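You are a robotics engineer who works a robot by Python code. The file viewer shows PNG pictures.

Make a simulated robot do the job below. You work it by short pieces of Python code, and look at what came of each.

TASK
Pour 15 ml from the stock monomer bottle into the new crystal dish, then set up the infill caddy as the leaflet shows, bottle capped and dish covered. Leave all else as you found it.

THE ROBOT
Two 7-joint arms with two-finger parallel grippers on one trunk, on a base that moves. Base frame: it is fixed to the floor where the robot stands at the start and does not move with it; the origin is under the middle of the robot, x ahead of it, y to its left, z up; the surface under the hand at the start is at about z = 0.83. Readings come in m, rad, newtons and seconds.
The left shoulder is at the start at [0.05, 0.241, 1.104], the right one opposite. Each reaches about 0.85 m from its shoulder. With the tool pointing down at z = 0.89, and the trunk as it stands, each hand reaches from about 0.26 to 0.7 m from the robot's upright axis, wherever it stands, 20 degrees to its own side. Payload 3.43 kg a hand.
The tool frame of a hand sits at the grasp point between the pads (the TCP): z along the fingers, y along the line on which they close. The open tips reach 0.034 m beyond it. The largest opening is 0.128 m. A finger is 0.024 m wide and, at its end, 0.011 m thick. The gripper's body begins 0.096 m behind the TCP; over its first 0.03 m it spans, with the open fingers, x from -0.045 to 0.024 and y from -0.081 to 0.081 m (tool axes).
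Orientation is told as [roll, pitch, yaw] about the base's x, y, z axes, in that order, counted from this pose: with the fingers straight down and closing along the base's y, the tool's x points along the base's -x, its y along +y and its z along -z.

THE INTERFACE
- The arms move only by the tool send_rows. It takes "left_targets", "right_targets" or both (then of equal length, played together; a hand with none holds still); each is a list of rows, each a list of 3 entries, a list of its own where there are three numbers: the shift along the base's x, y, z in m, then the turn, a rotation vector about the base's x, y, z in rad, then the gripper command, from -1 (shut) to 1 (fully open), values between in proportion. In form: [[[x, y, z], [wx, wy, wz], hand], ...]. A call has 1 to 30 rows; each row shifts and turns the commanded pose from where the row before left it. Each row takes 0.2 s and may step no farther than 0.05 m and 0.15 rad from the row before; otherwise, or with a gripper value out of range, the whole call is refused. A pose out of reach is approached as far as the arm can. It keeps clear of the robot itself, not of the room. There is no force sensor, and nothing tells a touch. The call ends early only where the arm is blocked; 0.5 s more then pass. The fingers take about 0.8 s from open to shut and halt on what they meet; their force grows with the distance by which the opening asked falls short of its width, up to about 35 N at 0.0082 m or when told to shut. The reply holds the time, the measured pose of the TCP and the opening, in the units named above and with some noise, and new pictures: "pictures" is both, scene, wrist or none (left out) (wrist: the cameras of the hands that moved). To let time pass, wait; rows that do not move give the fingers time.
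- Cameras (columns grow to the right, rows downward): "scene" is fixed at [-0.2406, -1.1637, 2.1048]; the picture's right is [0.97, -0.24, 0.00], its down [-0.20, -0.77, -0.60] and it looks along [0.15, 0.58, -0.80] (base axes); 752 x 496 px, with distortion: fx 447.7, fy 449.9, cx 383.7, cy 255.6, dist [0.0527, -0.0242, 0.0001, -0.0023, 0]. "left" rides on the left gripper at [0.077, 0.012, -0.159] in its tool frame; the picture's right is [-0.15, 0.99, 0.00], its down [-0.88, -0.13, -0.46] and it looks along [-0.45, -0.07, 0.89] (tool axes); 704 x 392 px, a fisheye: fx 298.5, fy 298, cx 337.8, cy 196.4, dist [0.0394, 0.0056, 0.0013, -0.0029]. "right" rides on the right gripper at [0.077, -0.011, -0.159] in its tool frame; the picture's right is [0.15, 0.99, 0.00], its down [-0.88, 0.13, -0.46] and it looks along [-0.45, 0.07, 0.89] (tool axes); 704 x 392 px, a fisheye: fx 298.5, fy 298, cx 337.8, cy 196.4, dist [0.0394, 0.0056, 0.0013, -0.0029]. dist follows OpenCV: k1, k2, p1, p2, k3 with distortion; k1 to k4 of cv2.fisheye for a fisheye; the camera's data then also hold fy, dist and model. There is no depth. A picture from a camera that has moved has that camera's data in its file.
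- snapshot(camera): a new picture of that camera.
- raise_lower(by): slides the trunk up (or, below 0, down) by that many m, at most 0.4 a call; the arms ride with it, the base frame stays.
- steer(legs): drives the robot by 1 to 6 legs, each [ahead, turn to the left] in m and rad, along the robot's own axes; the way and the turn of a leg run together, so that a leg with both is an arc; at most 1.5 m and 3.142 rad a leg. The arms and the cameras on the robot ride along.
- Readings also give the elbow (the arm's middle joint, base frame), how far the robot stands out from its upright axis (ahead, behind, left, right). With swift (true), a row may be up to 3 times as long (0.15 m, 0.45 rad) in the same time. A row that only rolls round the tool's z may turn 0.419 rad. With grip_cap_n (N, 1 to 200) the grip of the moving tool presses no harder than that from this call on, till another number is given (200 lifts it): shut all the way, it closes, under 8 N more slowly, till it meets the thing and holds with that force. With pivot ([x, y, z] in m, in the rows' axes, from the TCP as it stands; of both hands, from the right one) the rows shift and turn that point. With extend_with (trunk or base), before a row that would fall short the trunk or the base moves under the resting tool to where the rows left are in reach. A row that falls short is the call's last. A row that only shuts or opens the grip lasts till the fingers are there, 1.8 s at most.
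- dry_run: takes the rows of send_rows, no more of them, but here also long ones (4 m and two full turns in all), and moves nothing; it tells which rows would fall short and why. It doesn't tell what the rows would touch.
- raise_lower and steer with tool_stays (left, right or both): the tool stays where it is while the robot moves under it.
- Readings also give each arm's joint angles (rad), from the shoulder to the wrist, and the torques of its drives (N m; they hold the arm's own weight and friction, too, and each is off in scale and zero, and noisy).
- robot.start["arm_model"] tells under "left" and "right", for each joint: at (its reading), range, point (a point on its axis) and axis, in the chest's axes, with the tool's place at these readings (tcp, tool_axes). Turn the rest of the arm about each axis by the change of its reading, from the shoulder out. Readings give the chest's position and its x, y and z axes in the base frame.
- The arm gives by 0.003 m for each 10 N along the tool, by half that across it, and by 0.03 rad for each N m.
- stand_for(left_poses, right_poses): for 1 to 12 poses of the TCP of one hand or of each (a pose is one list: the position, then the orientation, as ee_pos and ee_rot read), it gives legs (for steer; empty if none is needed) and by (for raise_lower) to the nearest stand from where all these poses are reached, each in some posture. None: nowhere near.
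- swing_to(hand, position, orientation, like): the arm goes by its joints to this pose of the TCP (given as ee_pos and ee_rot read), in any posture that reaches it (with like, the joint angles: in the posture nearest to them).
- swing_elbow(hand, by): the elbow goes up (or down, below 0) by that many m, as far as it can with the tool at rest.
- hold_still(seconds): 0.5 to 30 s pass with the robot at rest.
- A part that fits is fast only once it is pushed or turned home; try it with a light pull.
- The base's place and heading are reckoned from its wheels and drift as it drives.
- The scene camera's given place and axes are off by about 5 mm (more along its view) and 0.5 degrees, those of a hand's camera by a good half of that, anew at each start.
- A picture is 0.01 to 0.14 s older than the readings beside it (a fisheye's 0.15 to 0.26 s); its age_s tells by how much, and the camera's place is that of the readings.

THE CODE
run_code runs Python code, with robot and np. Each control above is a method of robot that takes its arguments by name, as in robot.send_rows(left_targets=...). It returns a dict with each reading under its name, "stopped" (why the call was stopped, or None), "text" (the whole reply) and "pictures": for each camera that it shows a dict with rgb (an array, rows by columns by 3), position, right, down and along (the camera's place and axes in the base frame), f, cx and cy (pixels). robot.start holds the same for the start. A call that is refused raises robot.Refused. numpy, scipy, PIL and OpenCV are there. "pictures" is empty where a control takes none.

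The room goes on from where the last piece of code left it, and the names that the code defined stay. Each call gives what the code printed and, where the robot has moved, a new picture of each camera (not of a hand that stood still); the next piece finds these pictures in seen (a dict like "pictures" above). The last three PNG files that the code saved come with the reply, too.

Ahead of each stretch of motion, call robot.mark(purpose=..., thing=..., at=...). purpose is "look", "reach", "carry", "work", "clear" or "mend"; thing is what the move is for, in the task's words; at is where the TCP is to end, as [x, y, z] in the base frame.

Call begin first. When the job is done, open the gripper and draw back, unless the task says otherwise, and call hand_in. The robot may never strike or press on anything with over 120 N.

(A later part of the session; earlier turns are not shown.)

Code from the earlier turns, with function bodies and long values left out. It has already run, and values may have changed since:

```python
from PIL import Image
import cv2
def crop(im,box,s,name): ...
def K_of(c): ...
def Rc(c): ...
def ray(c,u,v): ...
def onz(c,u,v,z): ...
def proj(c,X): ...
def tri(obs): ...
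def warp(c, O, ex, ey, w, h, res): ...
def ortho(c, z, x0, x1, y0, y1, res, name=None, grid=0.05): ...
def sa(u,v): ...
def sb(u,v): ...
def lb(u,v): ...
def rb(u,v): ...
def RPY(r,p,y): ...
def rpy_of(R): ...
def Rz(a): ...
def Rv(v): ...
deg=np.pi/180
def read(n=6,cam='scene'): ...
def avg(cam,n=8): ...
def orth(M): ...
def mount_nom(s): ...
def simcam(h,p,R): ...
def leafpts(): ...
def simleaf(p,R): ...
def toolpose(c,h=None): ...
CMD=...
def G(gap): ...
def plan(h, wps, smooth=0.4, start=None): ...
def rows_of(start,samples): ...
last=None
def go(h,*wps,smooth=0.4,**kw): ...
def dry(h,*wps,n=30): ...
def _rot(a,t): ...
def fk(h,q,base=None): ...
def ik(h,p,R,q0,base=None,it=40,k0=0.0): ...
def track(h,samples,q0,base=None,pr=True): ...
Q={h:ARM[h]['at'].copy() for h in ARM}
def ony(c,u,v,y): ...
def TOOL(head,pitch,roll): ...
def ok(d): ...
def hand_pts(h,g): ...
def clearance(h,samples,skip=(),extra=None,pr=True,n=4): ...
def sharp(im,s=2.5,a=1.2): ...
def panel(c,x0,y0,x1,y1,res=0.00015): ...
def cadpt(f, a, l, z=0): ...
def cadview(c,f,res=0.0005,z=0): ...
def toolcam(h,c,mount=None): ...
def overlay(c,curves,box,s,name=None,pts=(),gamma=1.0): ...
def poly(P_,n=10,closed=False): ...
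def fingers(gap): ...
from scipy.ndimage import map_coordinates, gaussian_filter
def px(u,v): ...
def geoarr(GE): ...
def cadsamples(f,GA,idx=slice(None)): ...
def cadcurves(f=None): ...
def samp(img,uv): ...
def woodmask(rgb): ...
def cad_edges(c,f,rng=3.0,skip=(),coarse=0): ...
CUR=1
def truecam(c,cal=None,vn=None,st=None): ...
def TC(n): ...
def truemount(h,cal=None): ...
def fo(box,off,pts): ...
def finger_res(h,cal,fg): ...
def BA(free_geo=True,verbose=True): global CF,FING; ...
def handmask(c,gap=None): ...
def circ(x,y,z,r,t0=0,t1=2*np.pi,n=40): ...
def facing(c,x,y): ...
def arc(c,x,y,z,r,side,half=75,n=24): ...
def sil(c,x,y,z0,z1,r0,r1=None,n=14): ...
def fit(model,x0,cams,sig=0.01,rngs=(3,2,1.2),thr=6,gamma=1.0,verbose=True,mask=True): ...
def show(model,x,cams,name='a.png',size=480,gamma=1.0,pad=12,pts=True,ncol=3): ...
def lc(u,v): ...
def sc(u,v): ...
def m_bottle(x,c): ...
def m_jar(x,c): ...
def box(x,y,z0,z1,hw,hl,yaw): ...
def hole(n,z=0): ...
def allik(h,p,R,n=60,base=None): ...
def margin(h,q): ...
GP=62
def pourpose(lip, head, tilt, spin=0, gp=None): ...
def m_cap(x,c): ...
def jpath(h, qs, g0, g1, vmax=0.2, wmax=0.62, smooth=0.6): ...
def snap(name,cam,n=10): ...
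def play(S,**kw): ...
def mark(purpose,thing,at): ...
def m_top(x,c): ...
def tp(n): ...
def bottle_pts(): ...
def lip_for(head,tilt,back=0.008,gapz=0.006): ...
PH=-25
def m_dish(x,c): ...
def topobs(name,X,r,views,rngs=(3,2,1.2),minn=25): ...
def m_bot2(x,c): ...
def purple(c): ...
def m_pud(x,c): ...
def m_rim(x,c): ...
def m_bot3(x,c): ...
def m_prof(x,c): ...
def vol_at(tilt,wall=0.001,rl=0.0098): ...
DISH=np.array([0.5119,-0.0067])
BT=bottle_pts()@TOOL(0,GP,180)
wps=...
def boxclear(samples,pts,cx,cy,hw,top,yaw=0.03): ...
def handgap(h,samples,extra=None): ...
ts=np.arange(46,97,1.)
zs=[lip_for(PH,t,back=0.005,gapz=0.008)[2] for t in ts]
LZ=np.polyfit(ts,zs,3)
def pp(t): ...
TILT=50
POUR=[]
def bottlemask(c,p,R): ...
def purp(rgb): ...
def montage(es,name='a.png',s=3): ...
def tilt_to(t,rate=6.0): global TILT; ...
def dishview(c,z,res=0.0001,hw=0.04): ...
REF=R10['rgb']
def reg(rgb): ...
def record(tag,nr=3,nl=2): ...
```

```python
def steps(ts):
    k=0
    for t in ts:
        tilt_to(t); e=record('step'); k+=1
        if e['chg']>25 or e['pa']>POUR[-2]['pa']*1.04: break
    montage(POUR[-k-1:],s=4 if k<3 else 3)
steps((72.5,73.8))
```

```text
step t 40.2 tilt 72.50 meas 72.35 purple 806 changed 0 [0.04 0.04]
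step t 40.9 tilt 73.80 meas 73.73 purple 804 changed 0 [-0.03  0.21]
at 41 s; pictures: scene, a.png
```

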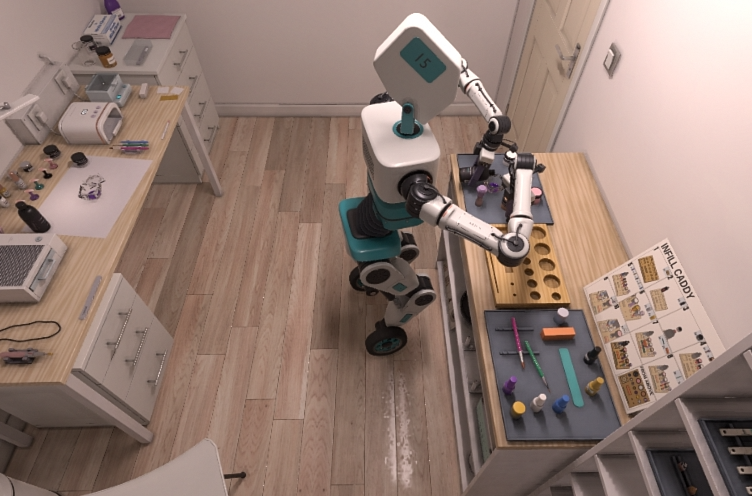

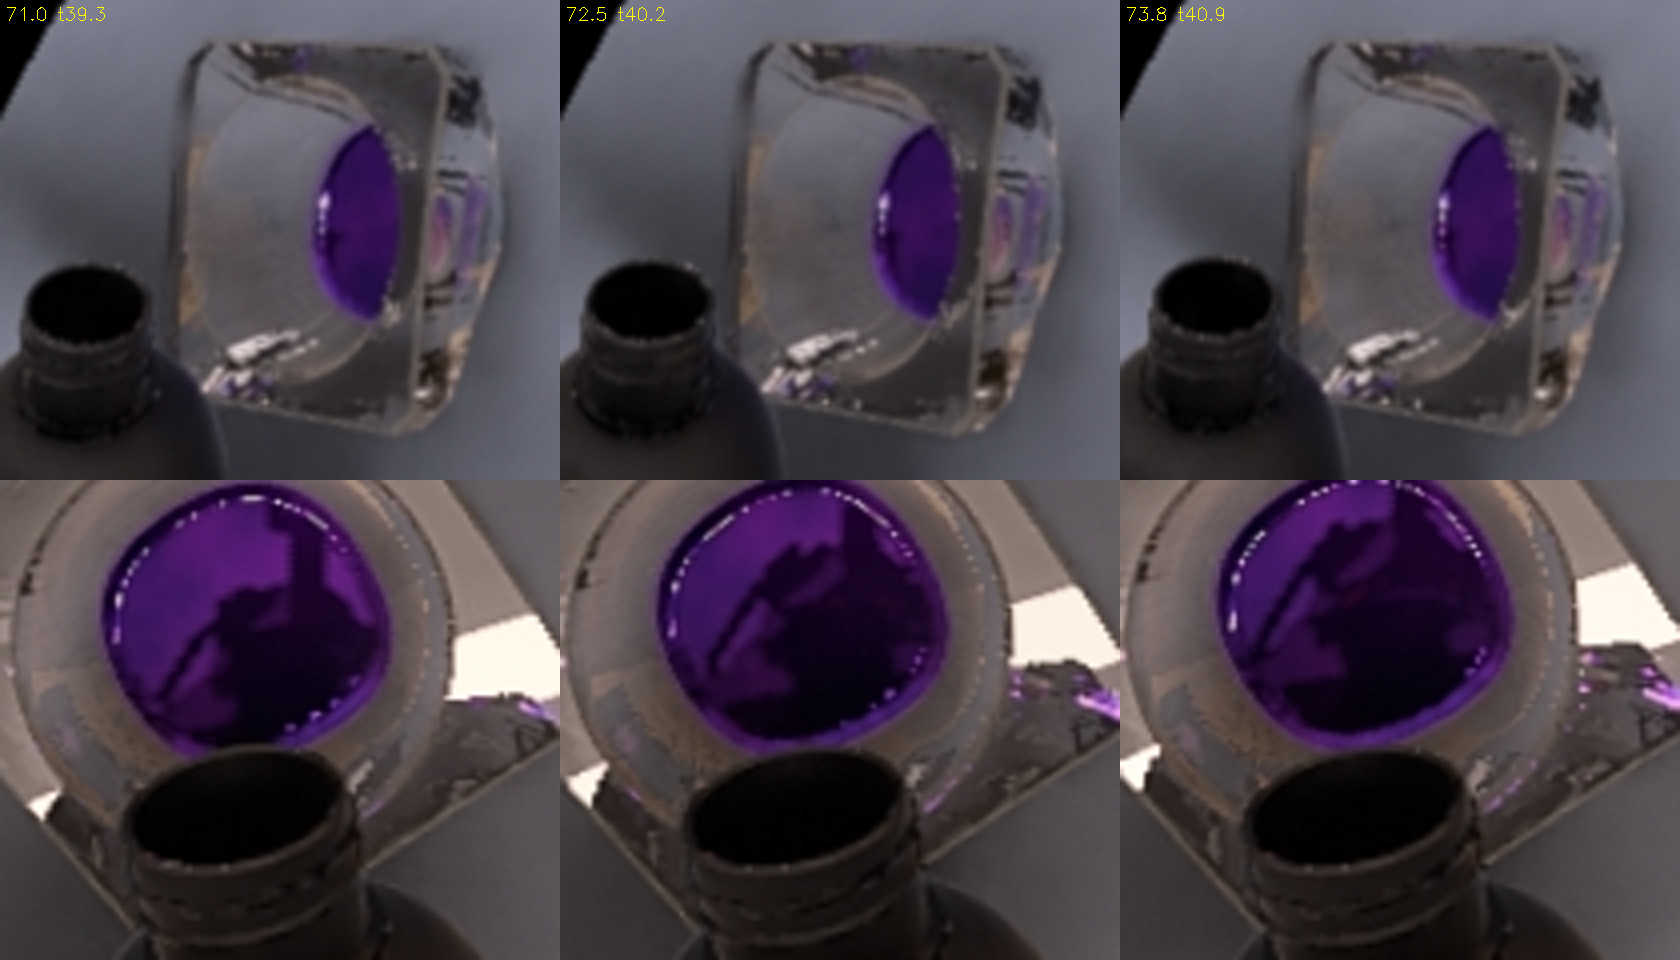

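```python
snap('L12','left',16); snap('R12','right',16)
steps((75,76.1))
```

```text
step t 41.8 tilt 75.00 meas 74.88 purple 815 changed 27 [0.06 0.05]
at 42 s; pictures: scene, a.png
```

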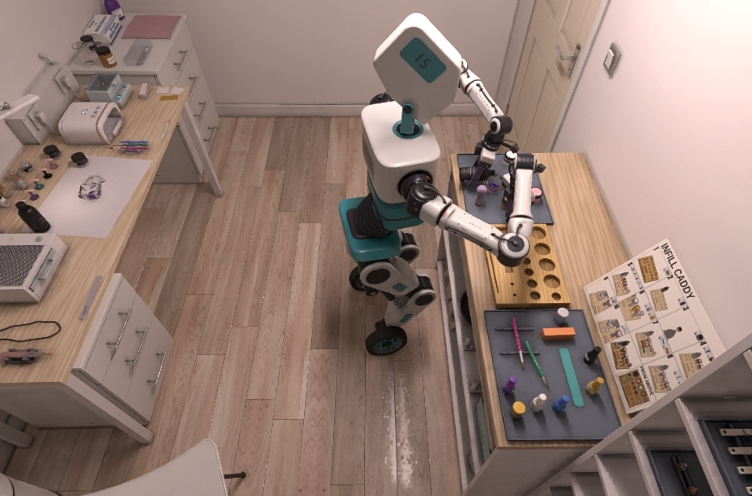

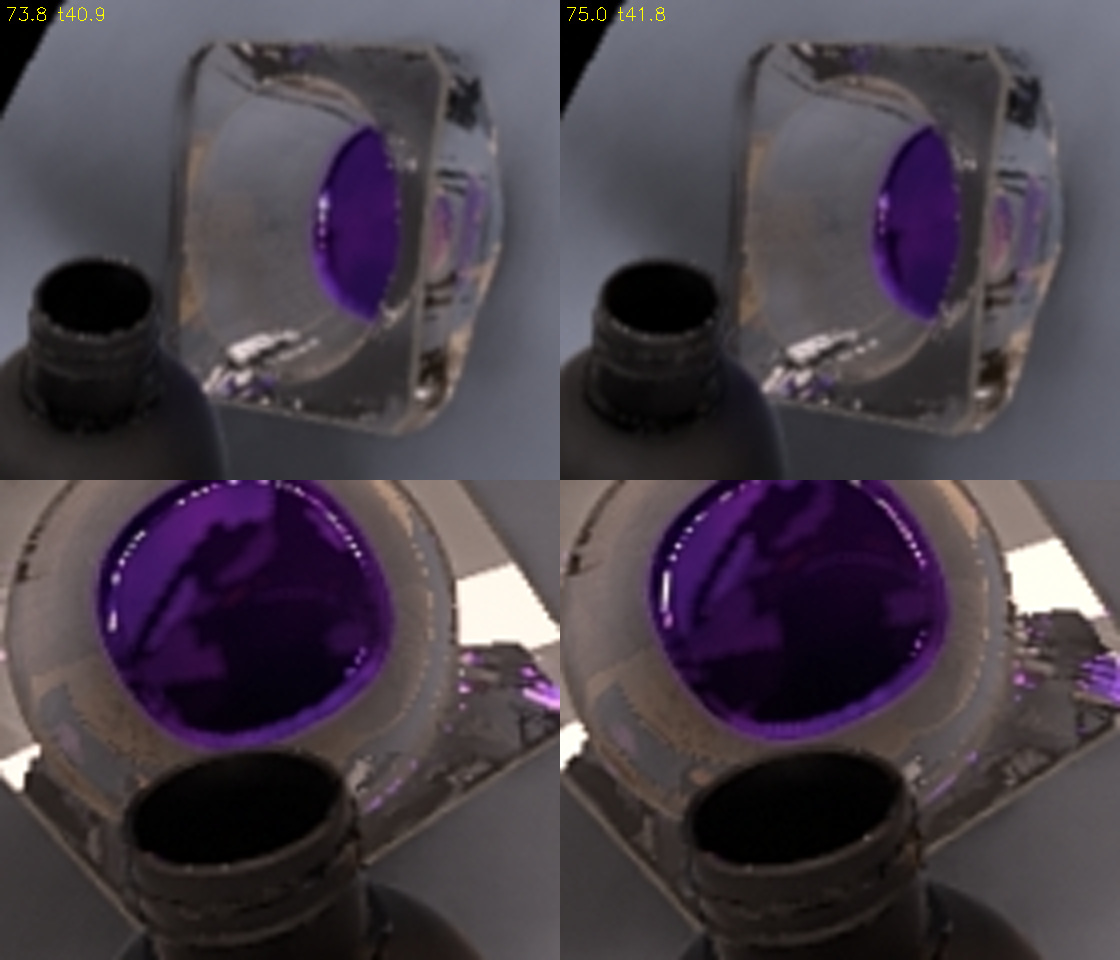

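```python
def steps(ts):
    k=0
    for t in ts:
        tilt_to(t); e=record('step'); k+=1
        if e['chg']>45 or e['pa']>POUR[-2]['pa']*1.04: break
    montage(POUR[-k-1:],s=4 if k<3 else 3)
steps((76.1,77.1))
```

```text
step t 42.9 tilt 76.10 meas 76.24 purple 810 changed 27 [0.06 0.04]
step t 44.2 tilt 77.10 meas 76.98 purple 809 changed 8 [0.06 0.04]
at 45 s; pictures: scene, a.png
```

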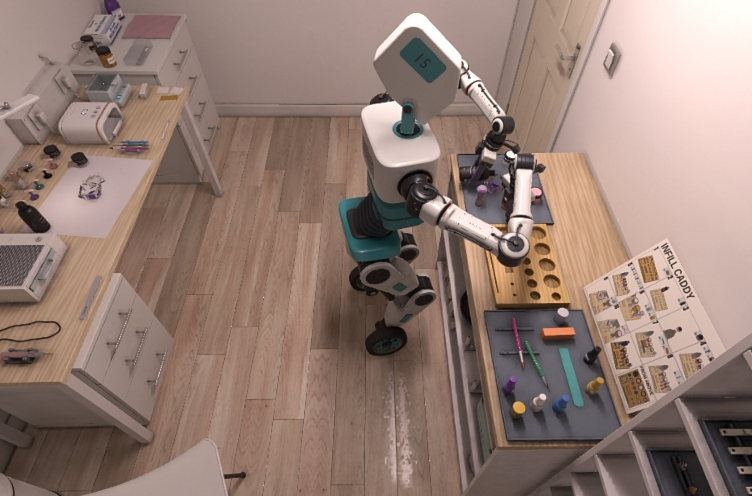

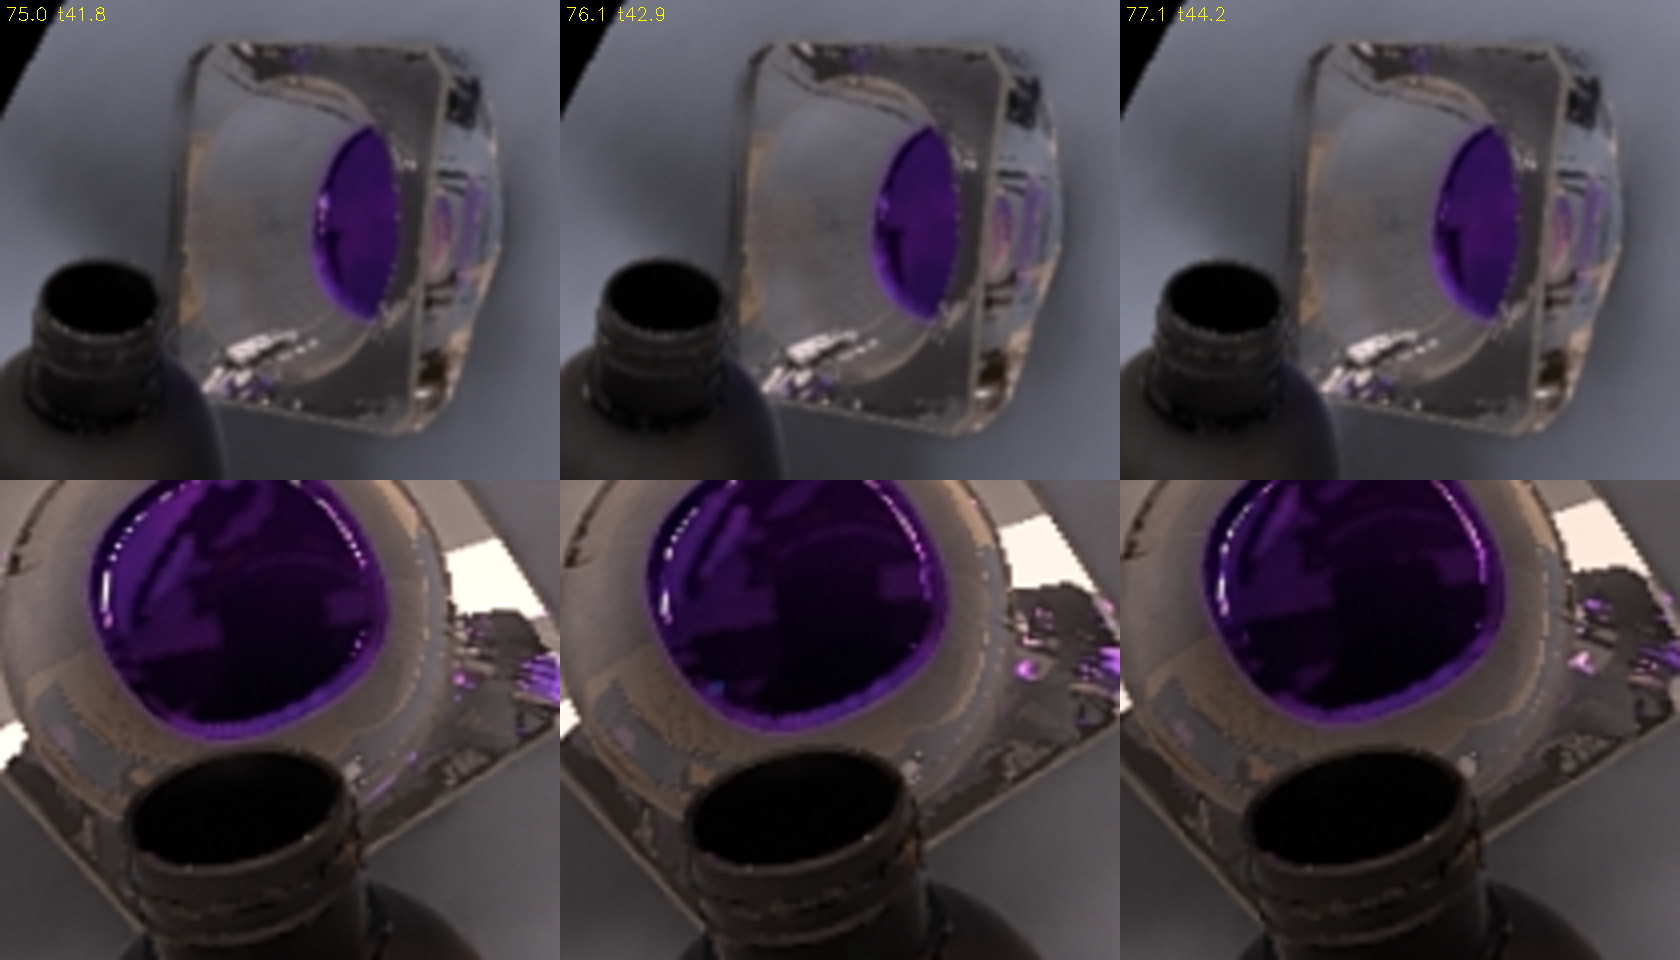

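```python
steps((78.1,79.1))
```

```text
step t 45.1 tilt 78.10 meas 78.16 purple 808 changed 14 [0.07 0.06]
step t 46.3 tilt 79.10 meas 79.06 purple 807 changed 0 [0.05 0.06]
at 47 s; pictures: scene, a.png
```

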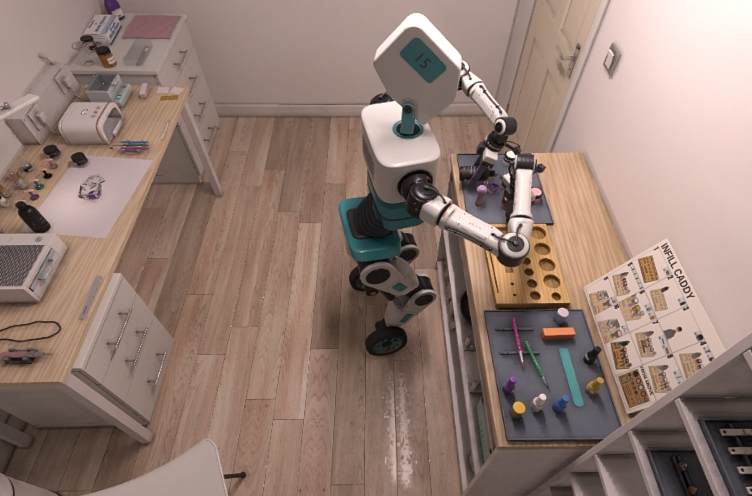

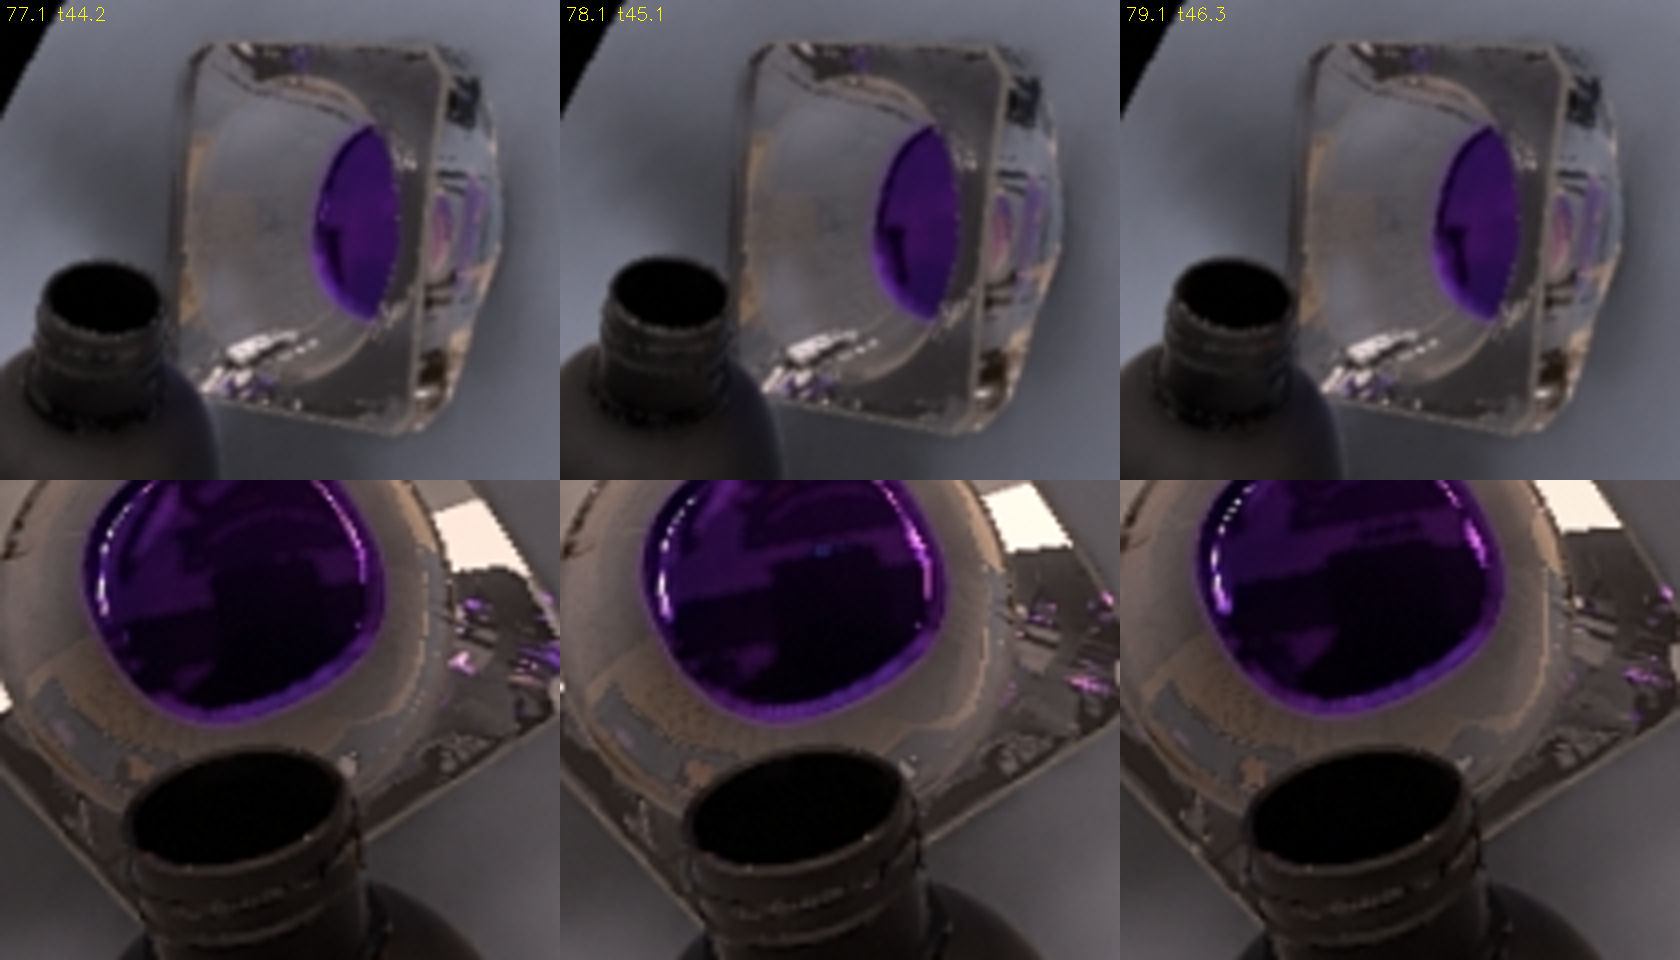

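```python
steps((80.1,81.1))
```

```text
step t 47.2 tilt 80.10 meas 80.00 purple 811 changed 0 [0.06 0.07]
step t 48.2 tilt 81.10 meas 81.06 purple 806 changed 0 [0.06 0.09]
at 49 s; pictures: scene, a.png
```

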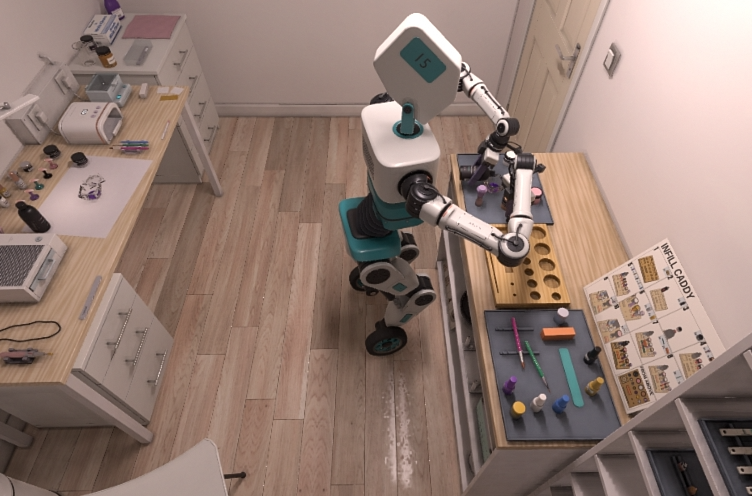

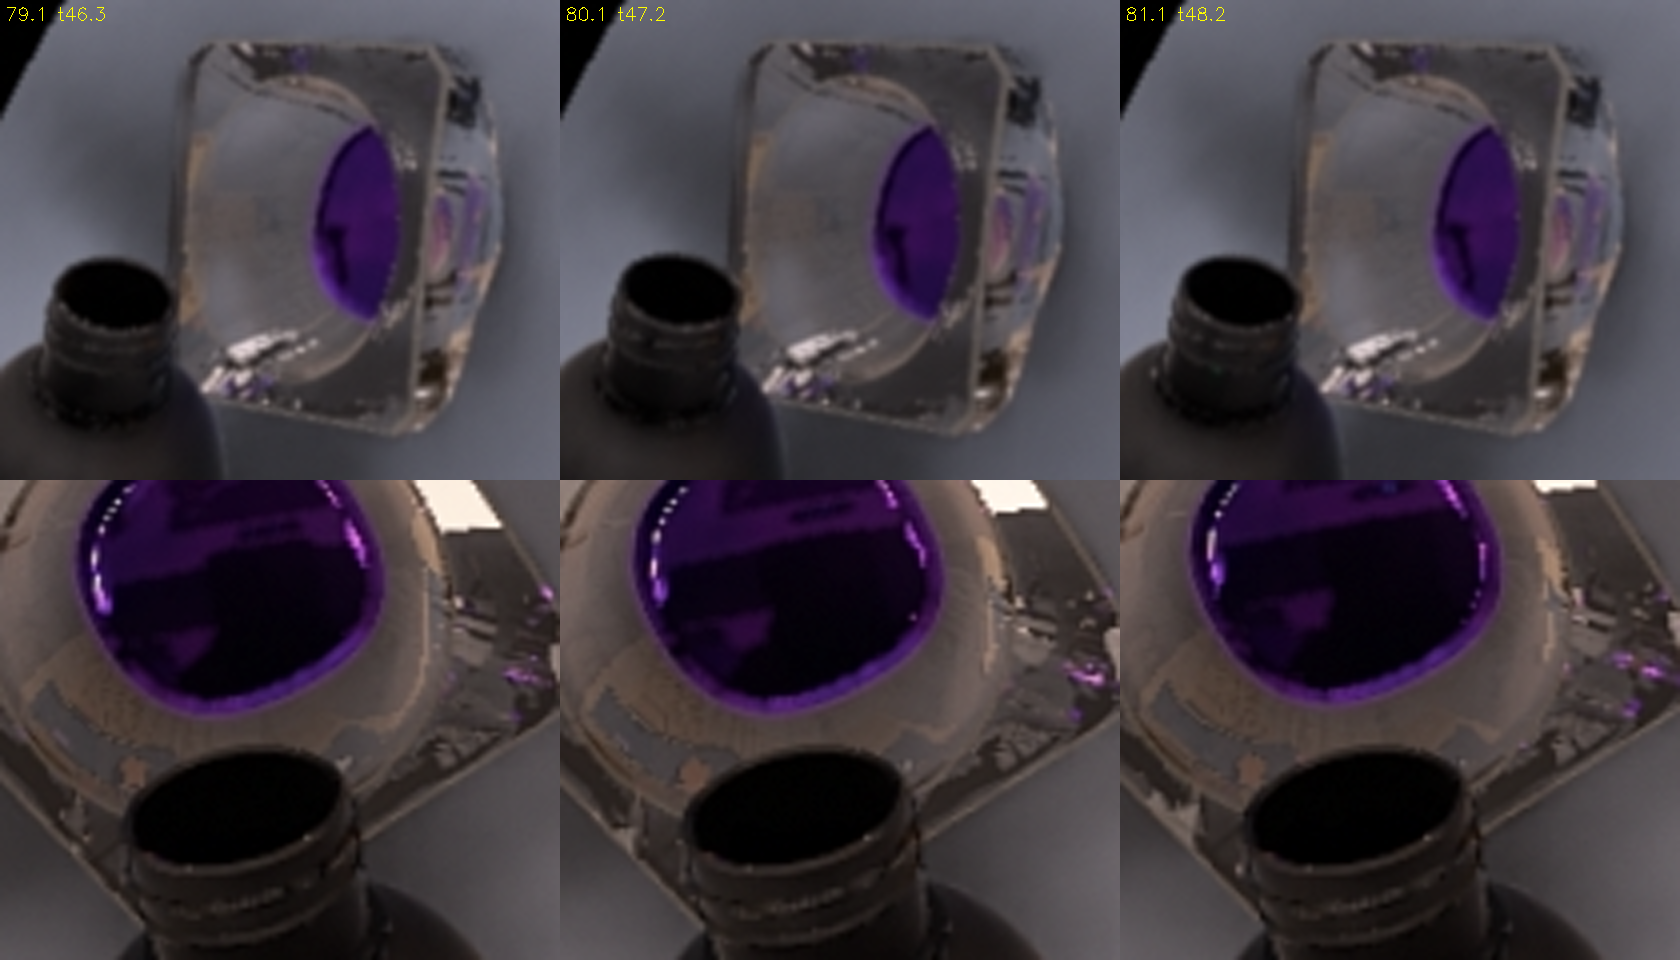

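```python
steps((82.1,83.1))
```

```text
step t 49.4 tilt 82.10 meas 82.16 purple 804 changed 6 [0.01 0.13]
step t 50.3 tilt 83.10 meas 83.07 purple 809 changed 0 [0.09 0.13]
at 51 s; pictures: scene, a.png
```

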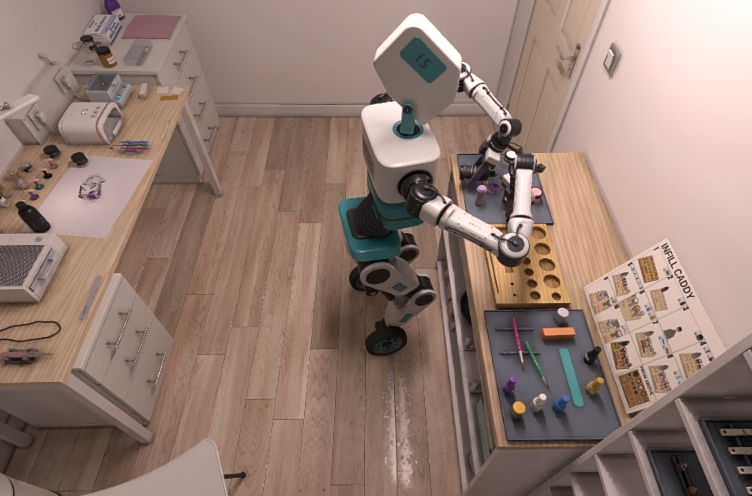

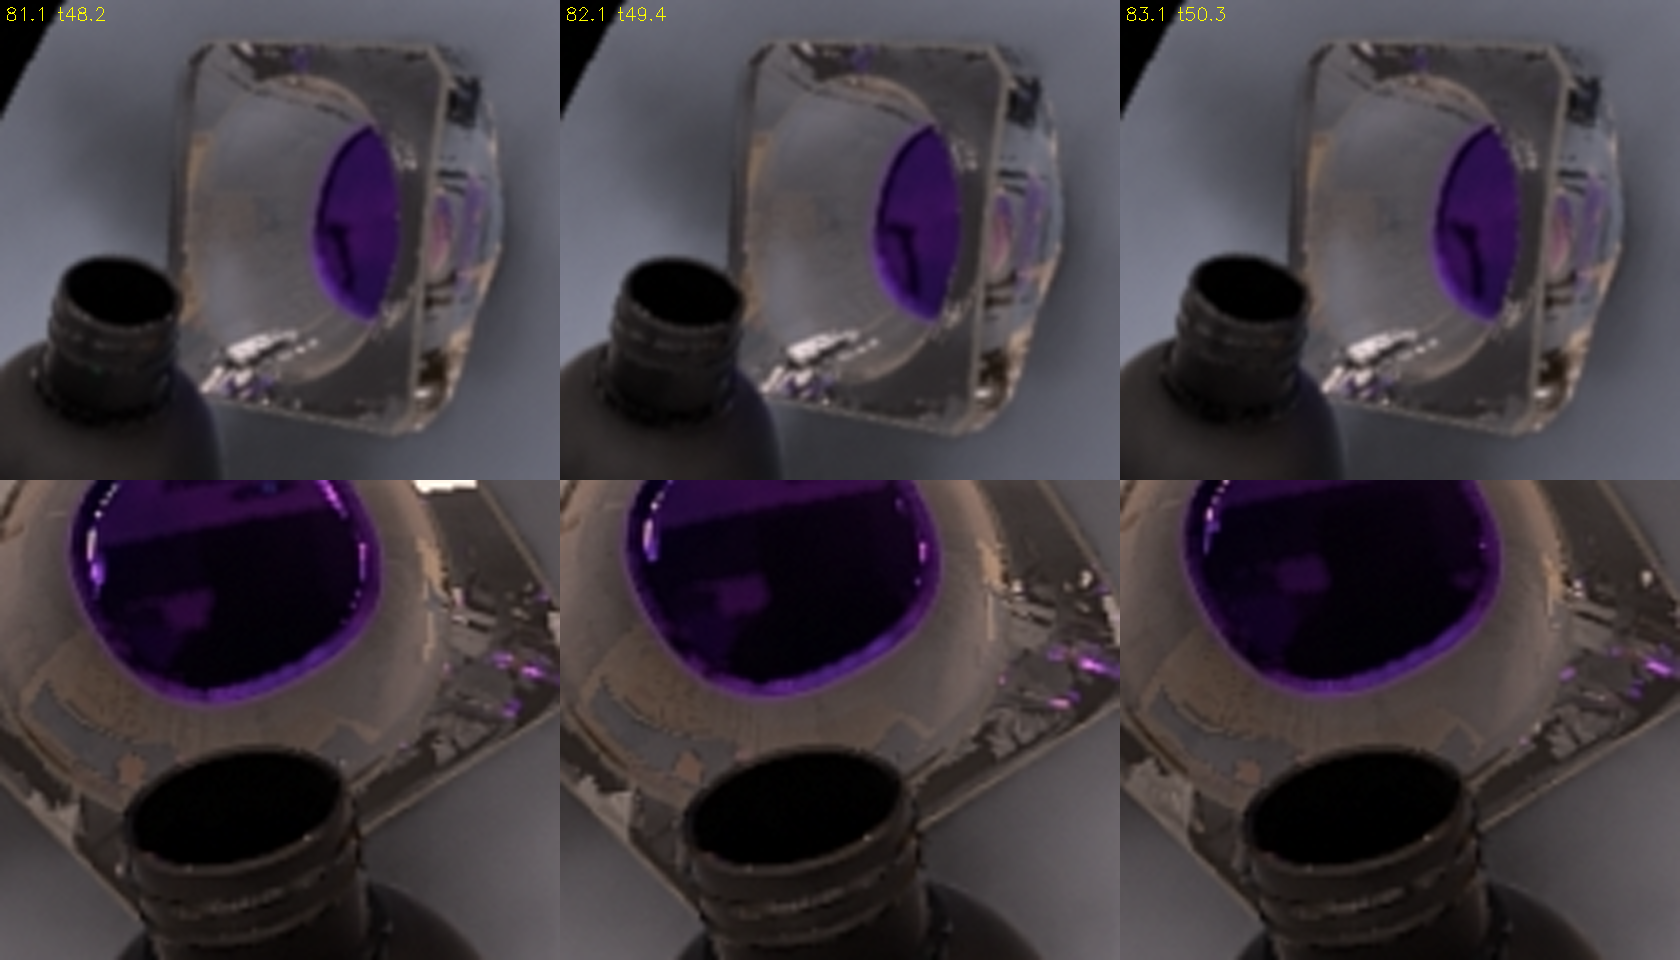

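```python
steps((84.1,85.1)); print(Q['left'])
e=POUR[-1]; g=lambda x:(255*(x/255.)**0.45).astype(np.uint8)
l_=avg('left',10); r_=avg('right',10)
Image.fromarray(np.hstack([cv2.resize(g(l_['rgb'][40:130,265:355]),None,fx=8,fy=8,interpolation=cv2.INTER_CUBIC),cv2.resize(g(r_['rgb'][50:140,15:105]),None,fx=8,fy=8,interpolation=cv2.INTER_CUBIC)])).save('b.png')
```

```text
step t 51.5 tilt 84.10 meas 84.11 purple 800 changed 0 [-0.03  0.17]
step t 52.4 tilt 85.10 meas 85.11 purple 799 changed 0 [-0.06  0.21]
[ 1.777  0.173 -1.754  1.511  2.098 -1.695 -2.271]
at 53 s; pictures: scene, a.png, b.png
```

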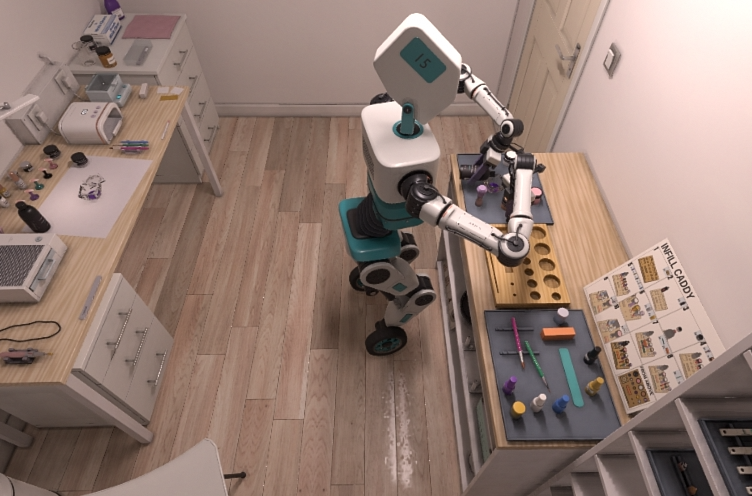

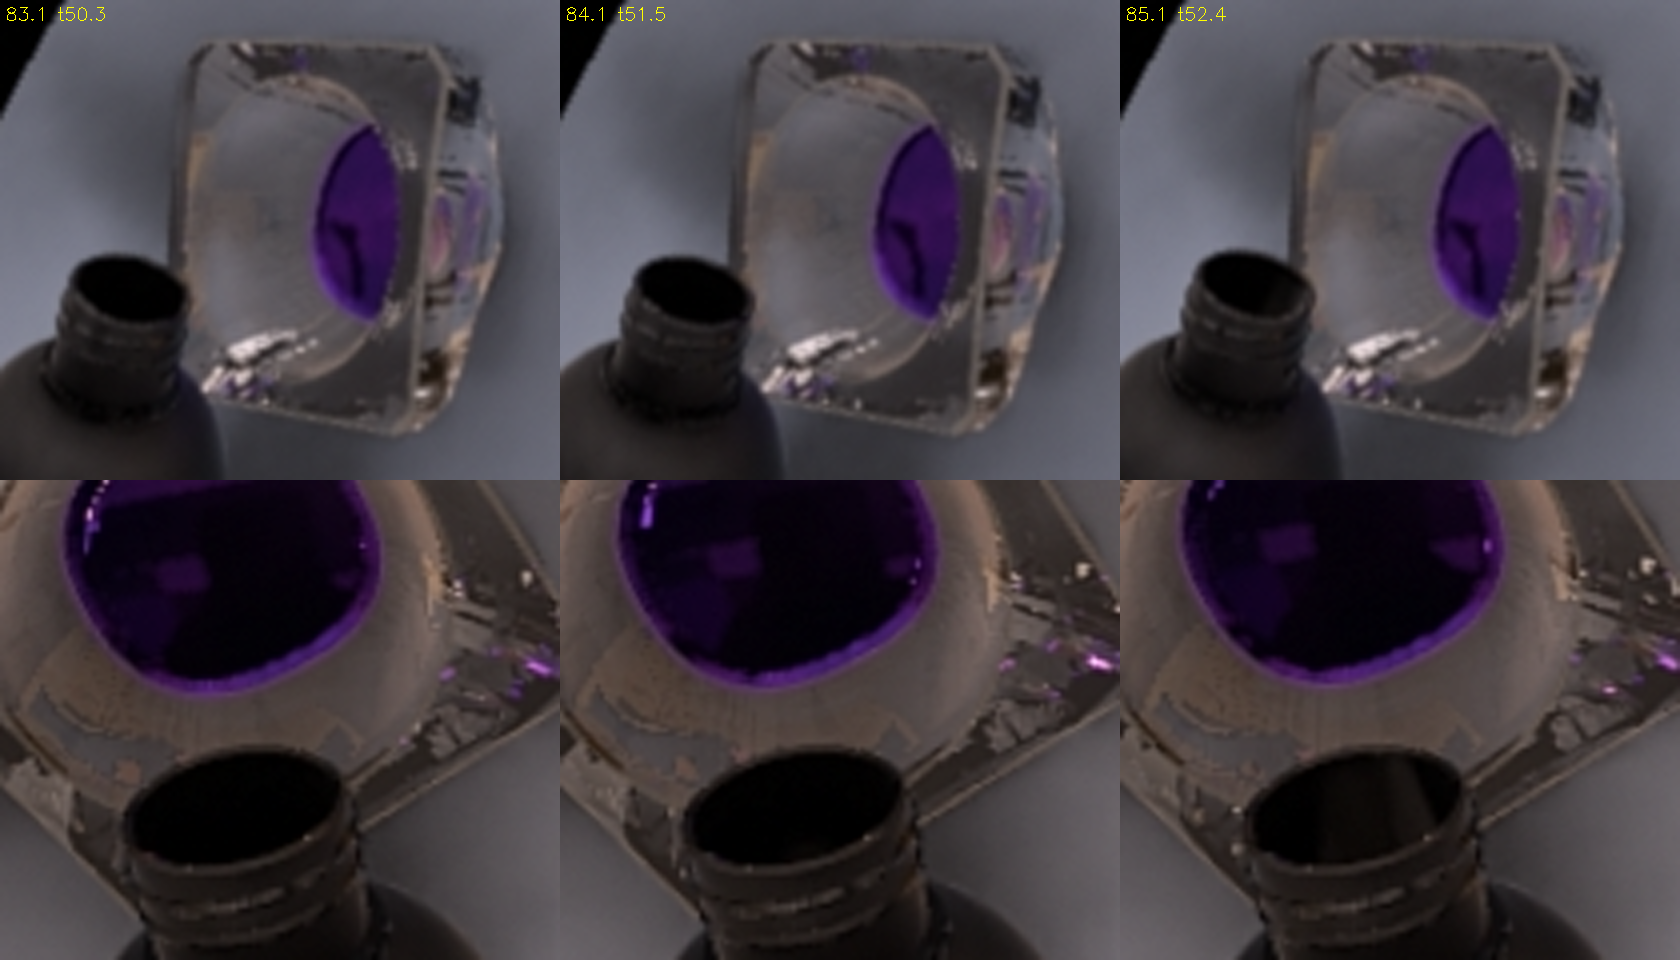

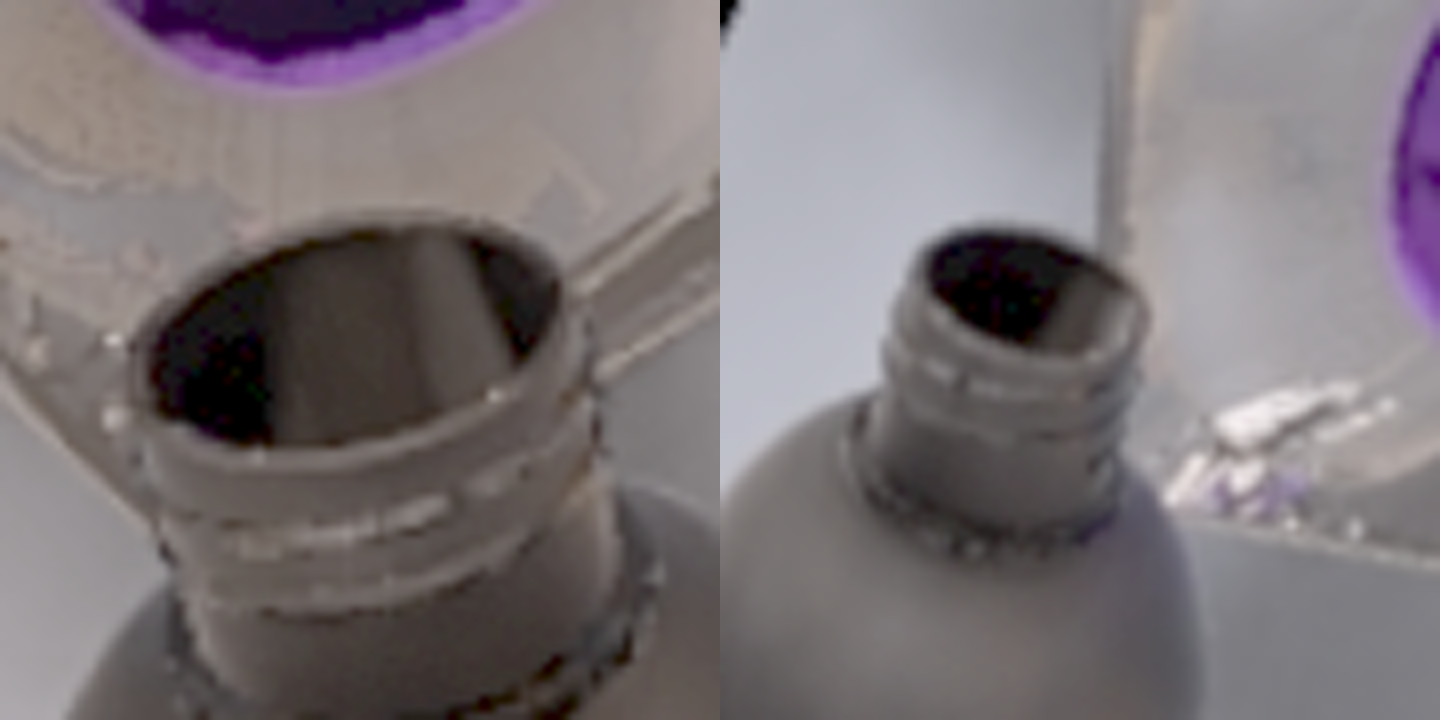

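```python
def hold(s):
    global last
    last=robot.hold_still(seconds=s); return last
def big(es,name='b.png',s=5,gam=0.6):
    g=lambda x:(255*(x/255.)**gam).astype(np.uint8); cols=[]
    for e in es:
        a=cv2.resize(g(e['R']['rgb'][25:125,35:155]),None,fx=s,fy=s,interpolation=cv2.INTER_CUBIC); b=cv2.resize(g(e['L']['rgb'][0:105,250:370]),None,fx=s,fy=s,interpolation=cv2.INTER_CUBIC)
        im=np.vstack([a,b]).copy(); cv2.putText(im,'%.2f t%.1f'%(e['tilt'],e['t']),(5,20),0,0.6,(255,255,0),1); cols.append(im)
    Image.fromarray(np.hstack(cols)).save(name)
record('again',10,10); hold(1.0); record('hold',10,10); big(POUR[-2:],s=6)
```

```text
again t 52.4 tilt 85.10 meas 85.11 purple 800 changed 0 [-0.08  0.22]
hold t 54.1 tilt 85.10 meas 85.11 purple 803 changed 0 [-0.07  0.21]
at 54 s; pictures: scene, b.png
```

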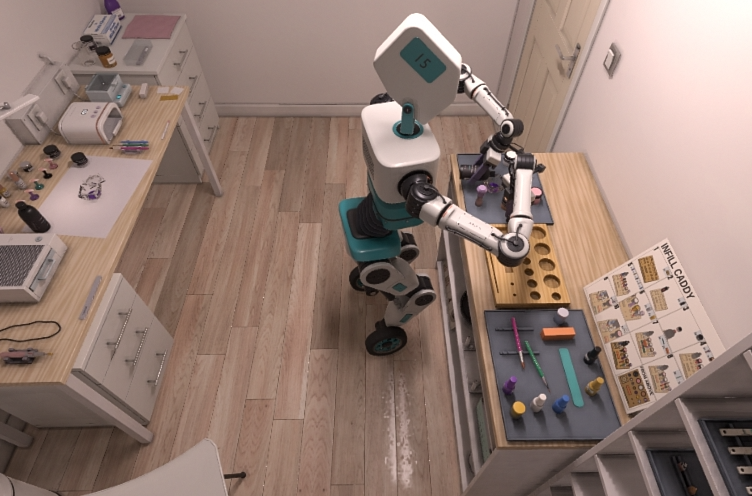

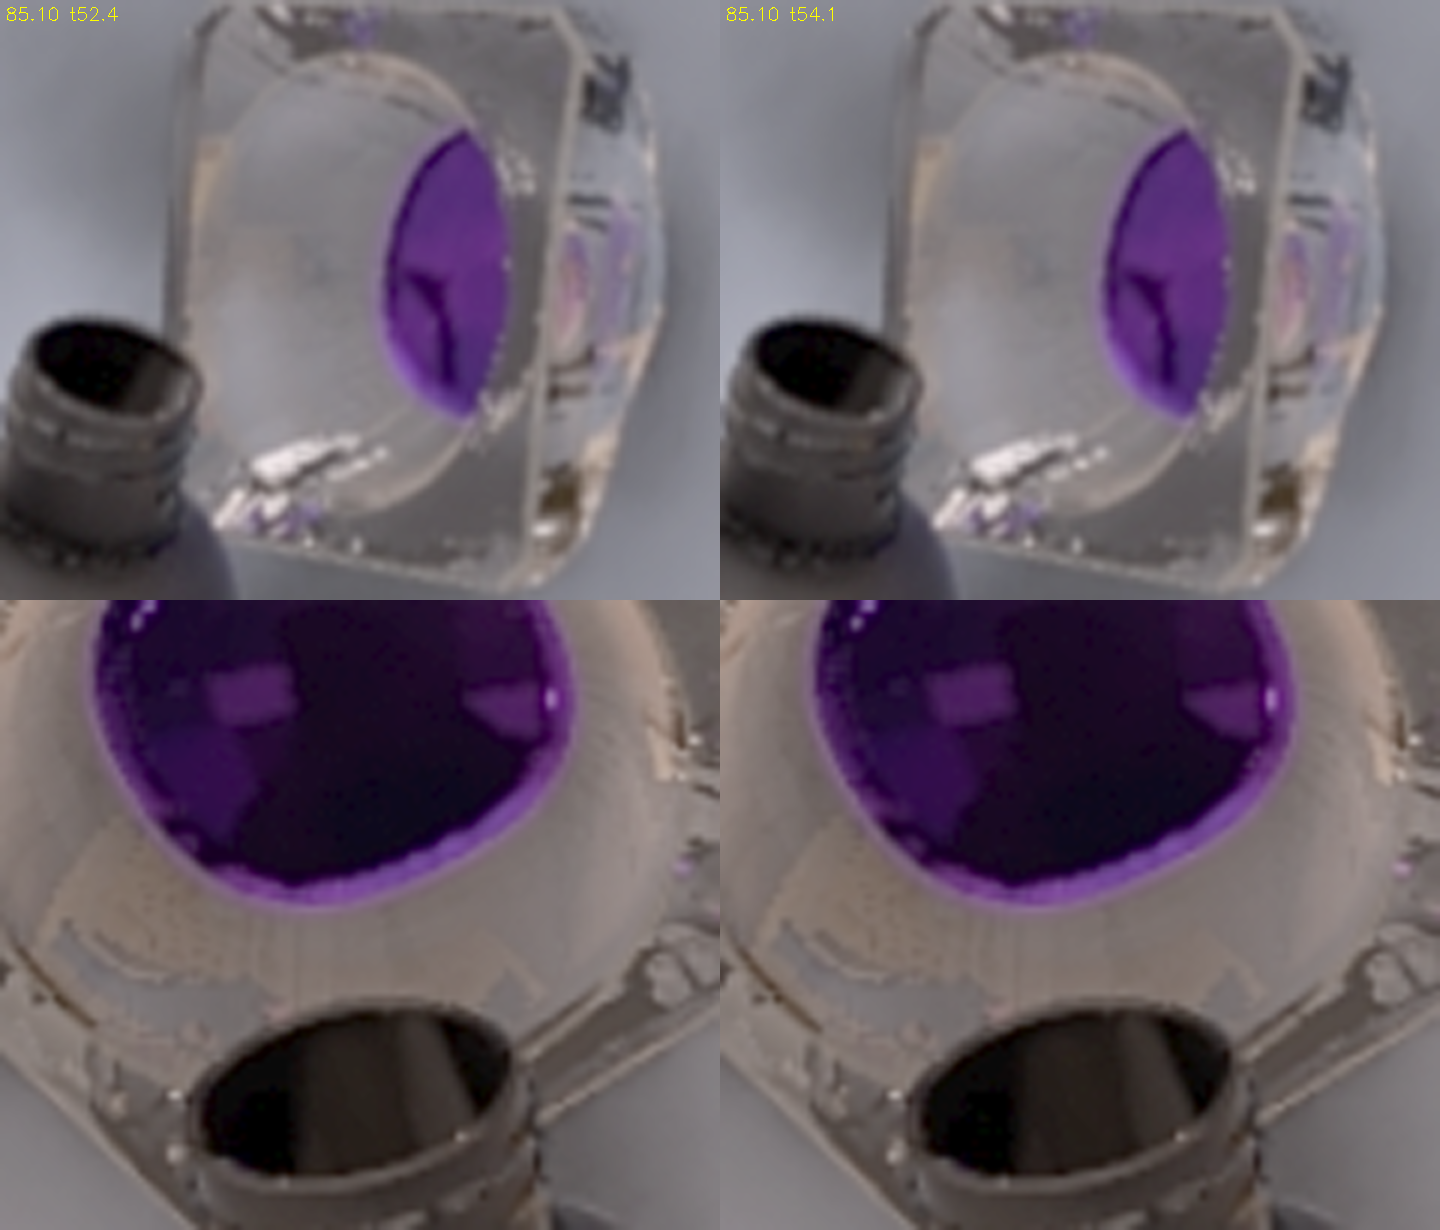

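```python
DRY=POUR[-1]
tilt_to(85.6); record('step',2,2); record('again',8,8); big(POUR[-2:],s=6); print(robot.hold_still.__doc__)
```

```text
step t 54.7 tilt 85.60 meas 85.72 purple 795 changed 135 [0.02 0.21]
again t 54.7 tilt 85.60 meas 85.72 purple 778 changed 54 [-0.06  0.2 ]
None
at 56 s; pictures: scene, b.png
```

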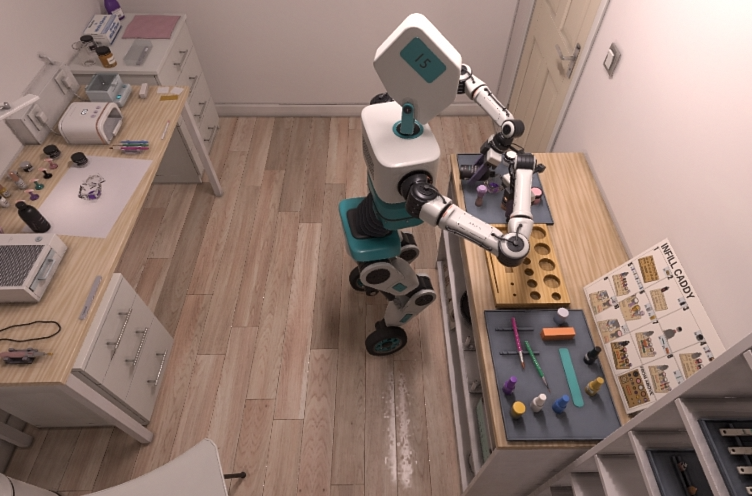

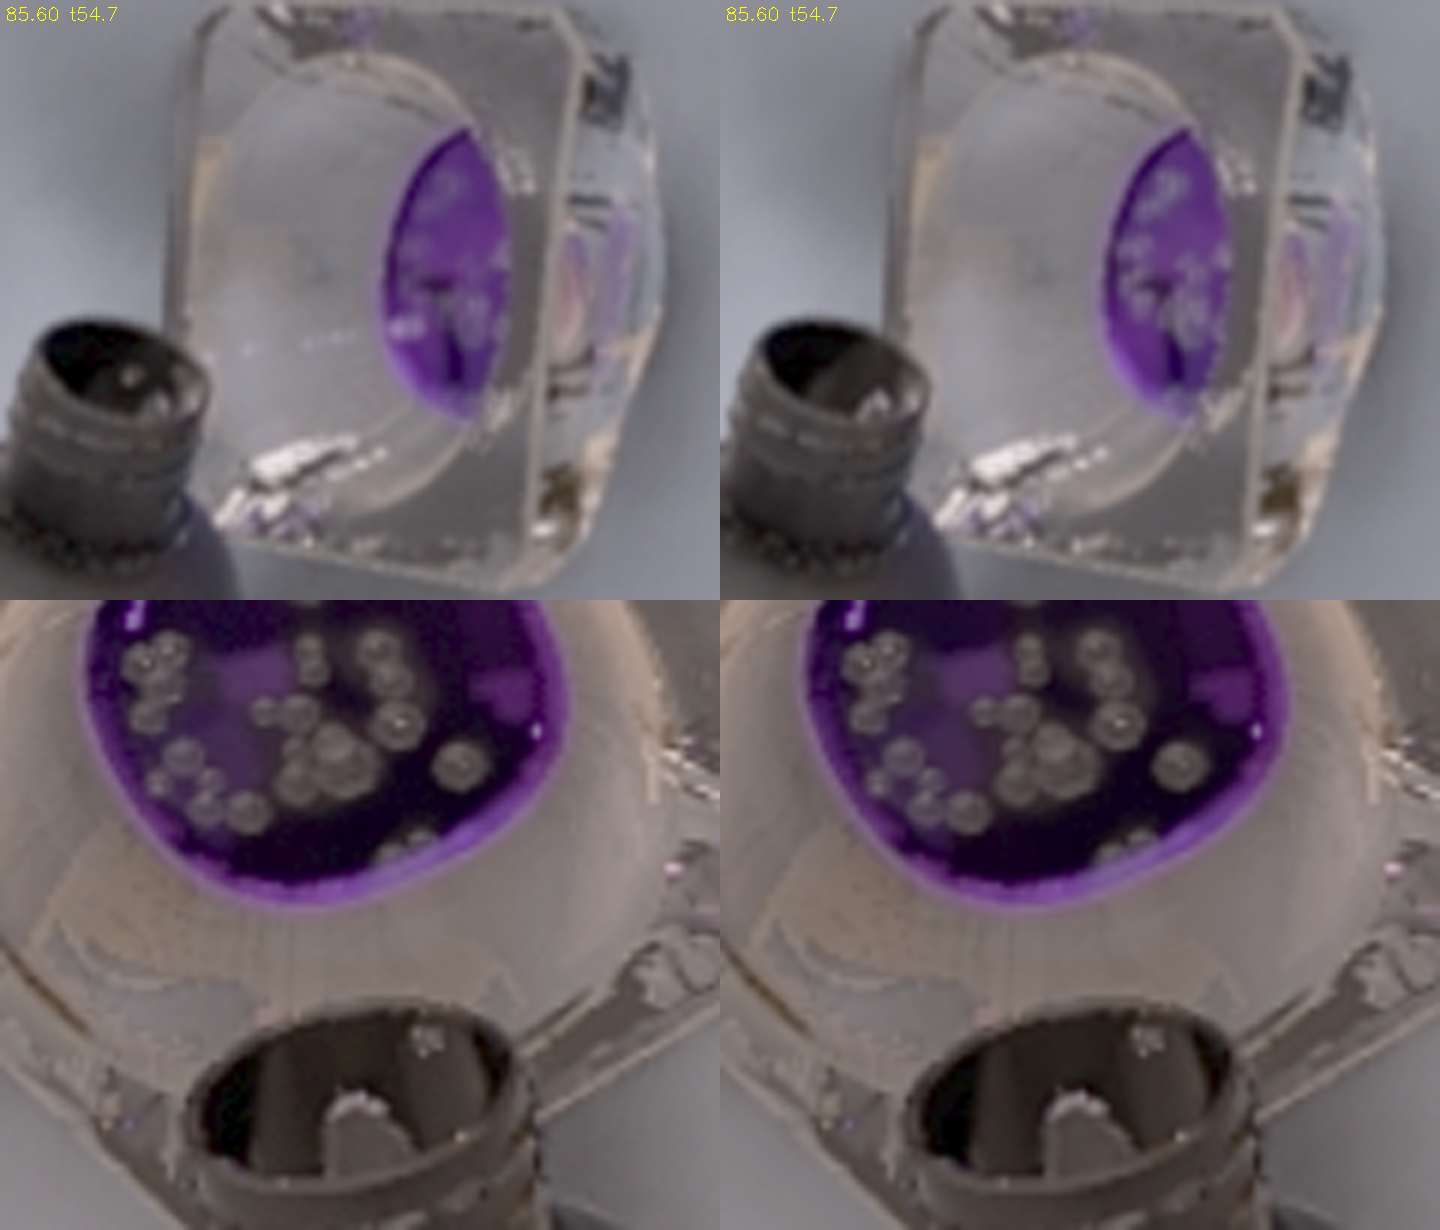

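```python
record('again',8,8); big([POUR[-3],POUR[-1]],s=6,gam=0.5)
r=robot.snapshot(camera='left'); print(r['text'],r['pictures']['left']['age_s'])
```

```text
again t 54.7 tilt 85.60 meas 85.72 purple 772 changed 0 [-0.05  0.21]
taken 0.219
at 56 s; pictures: b.png
```

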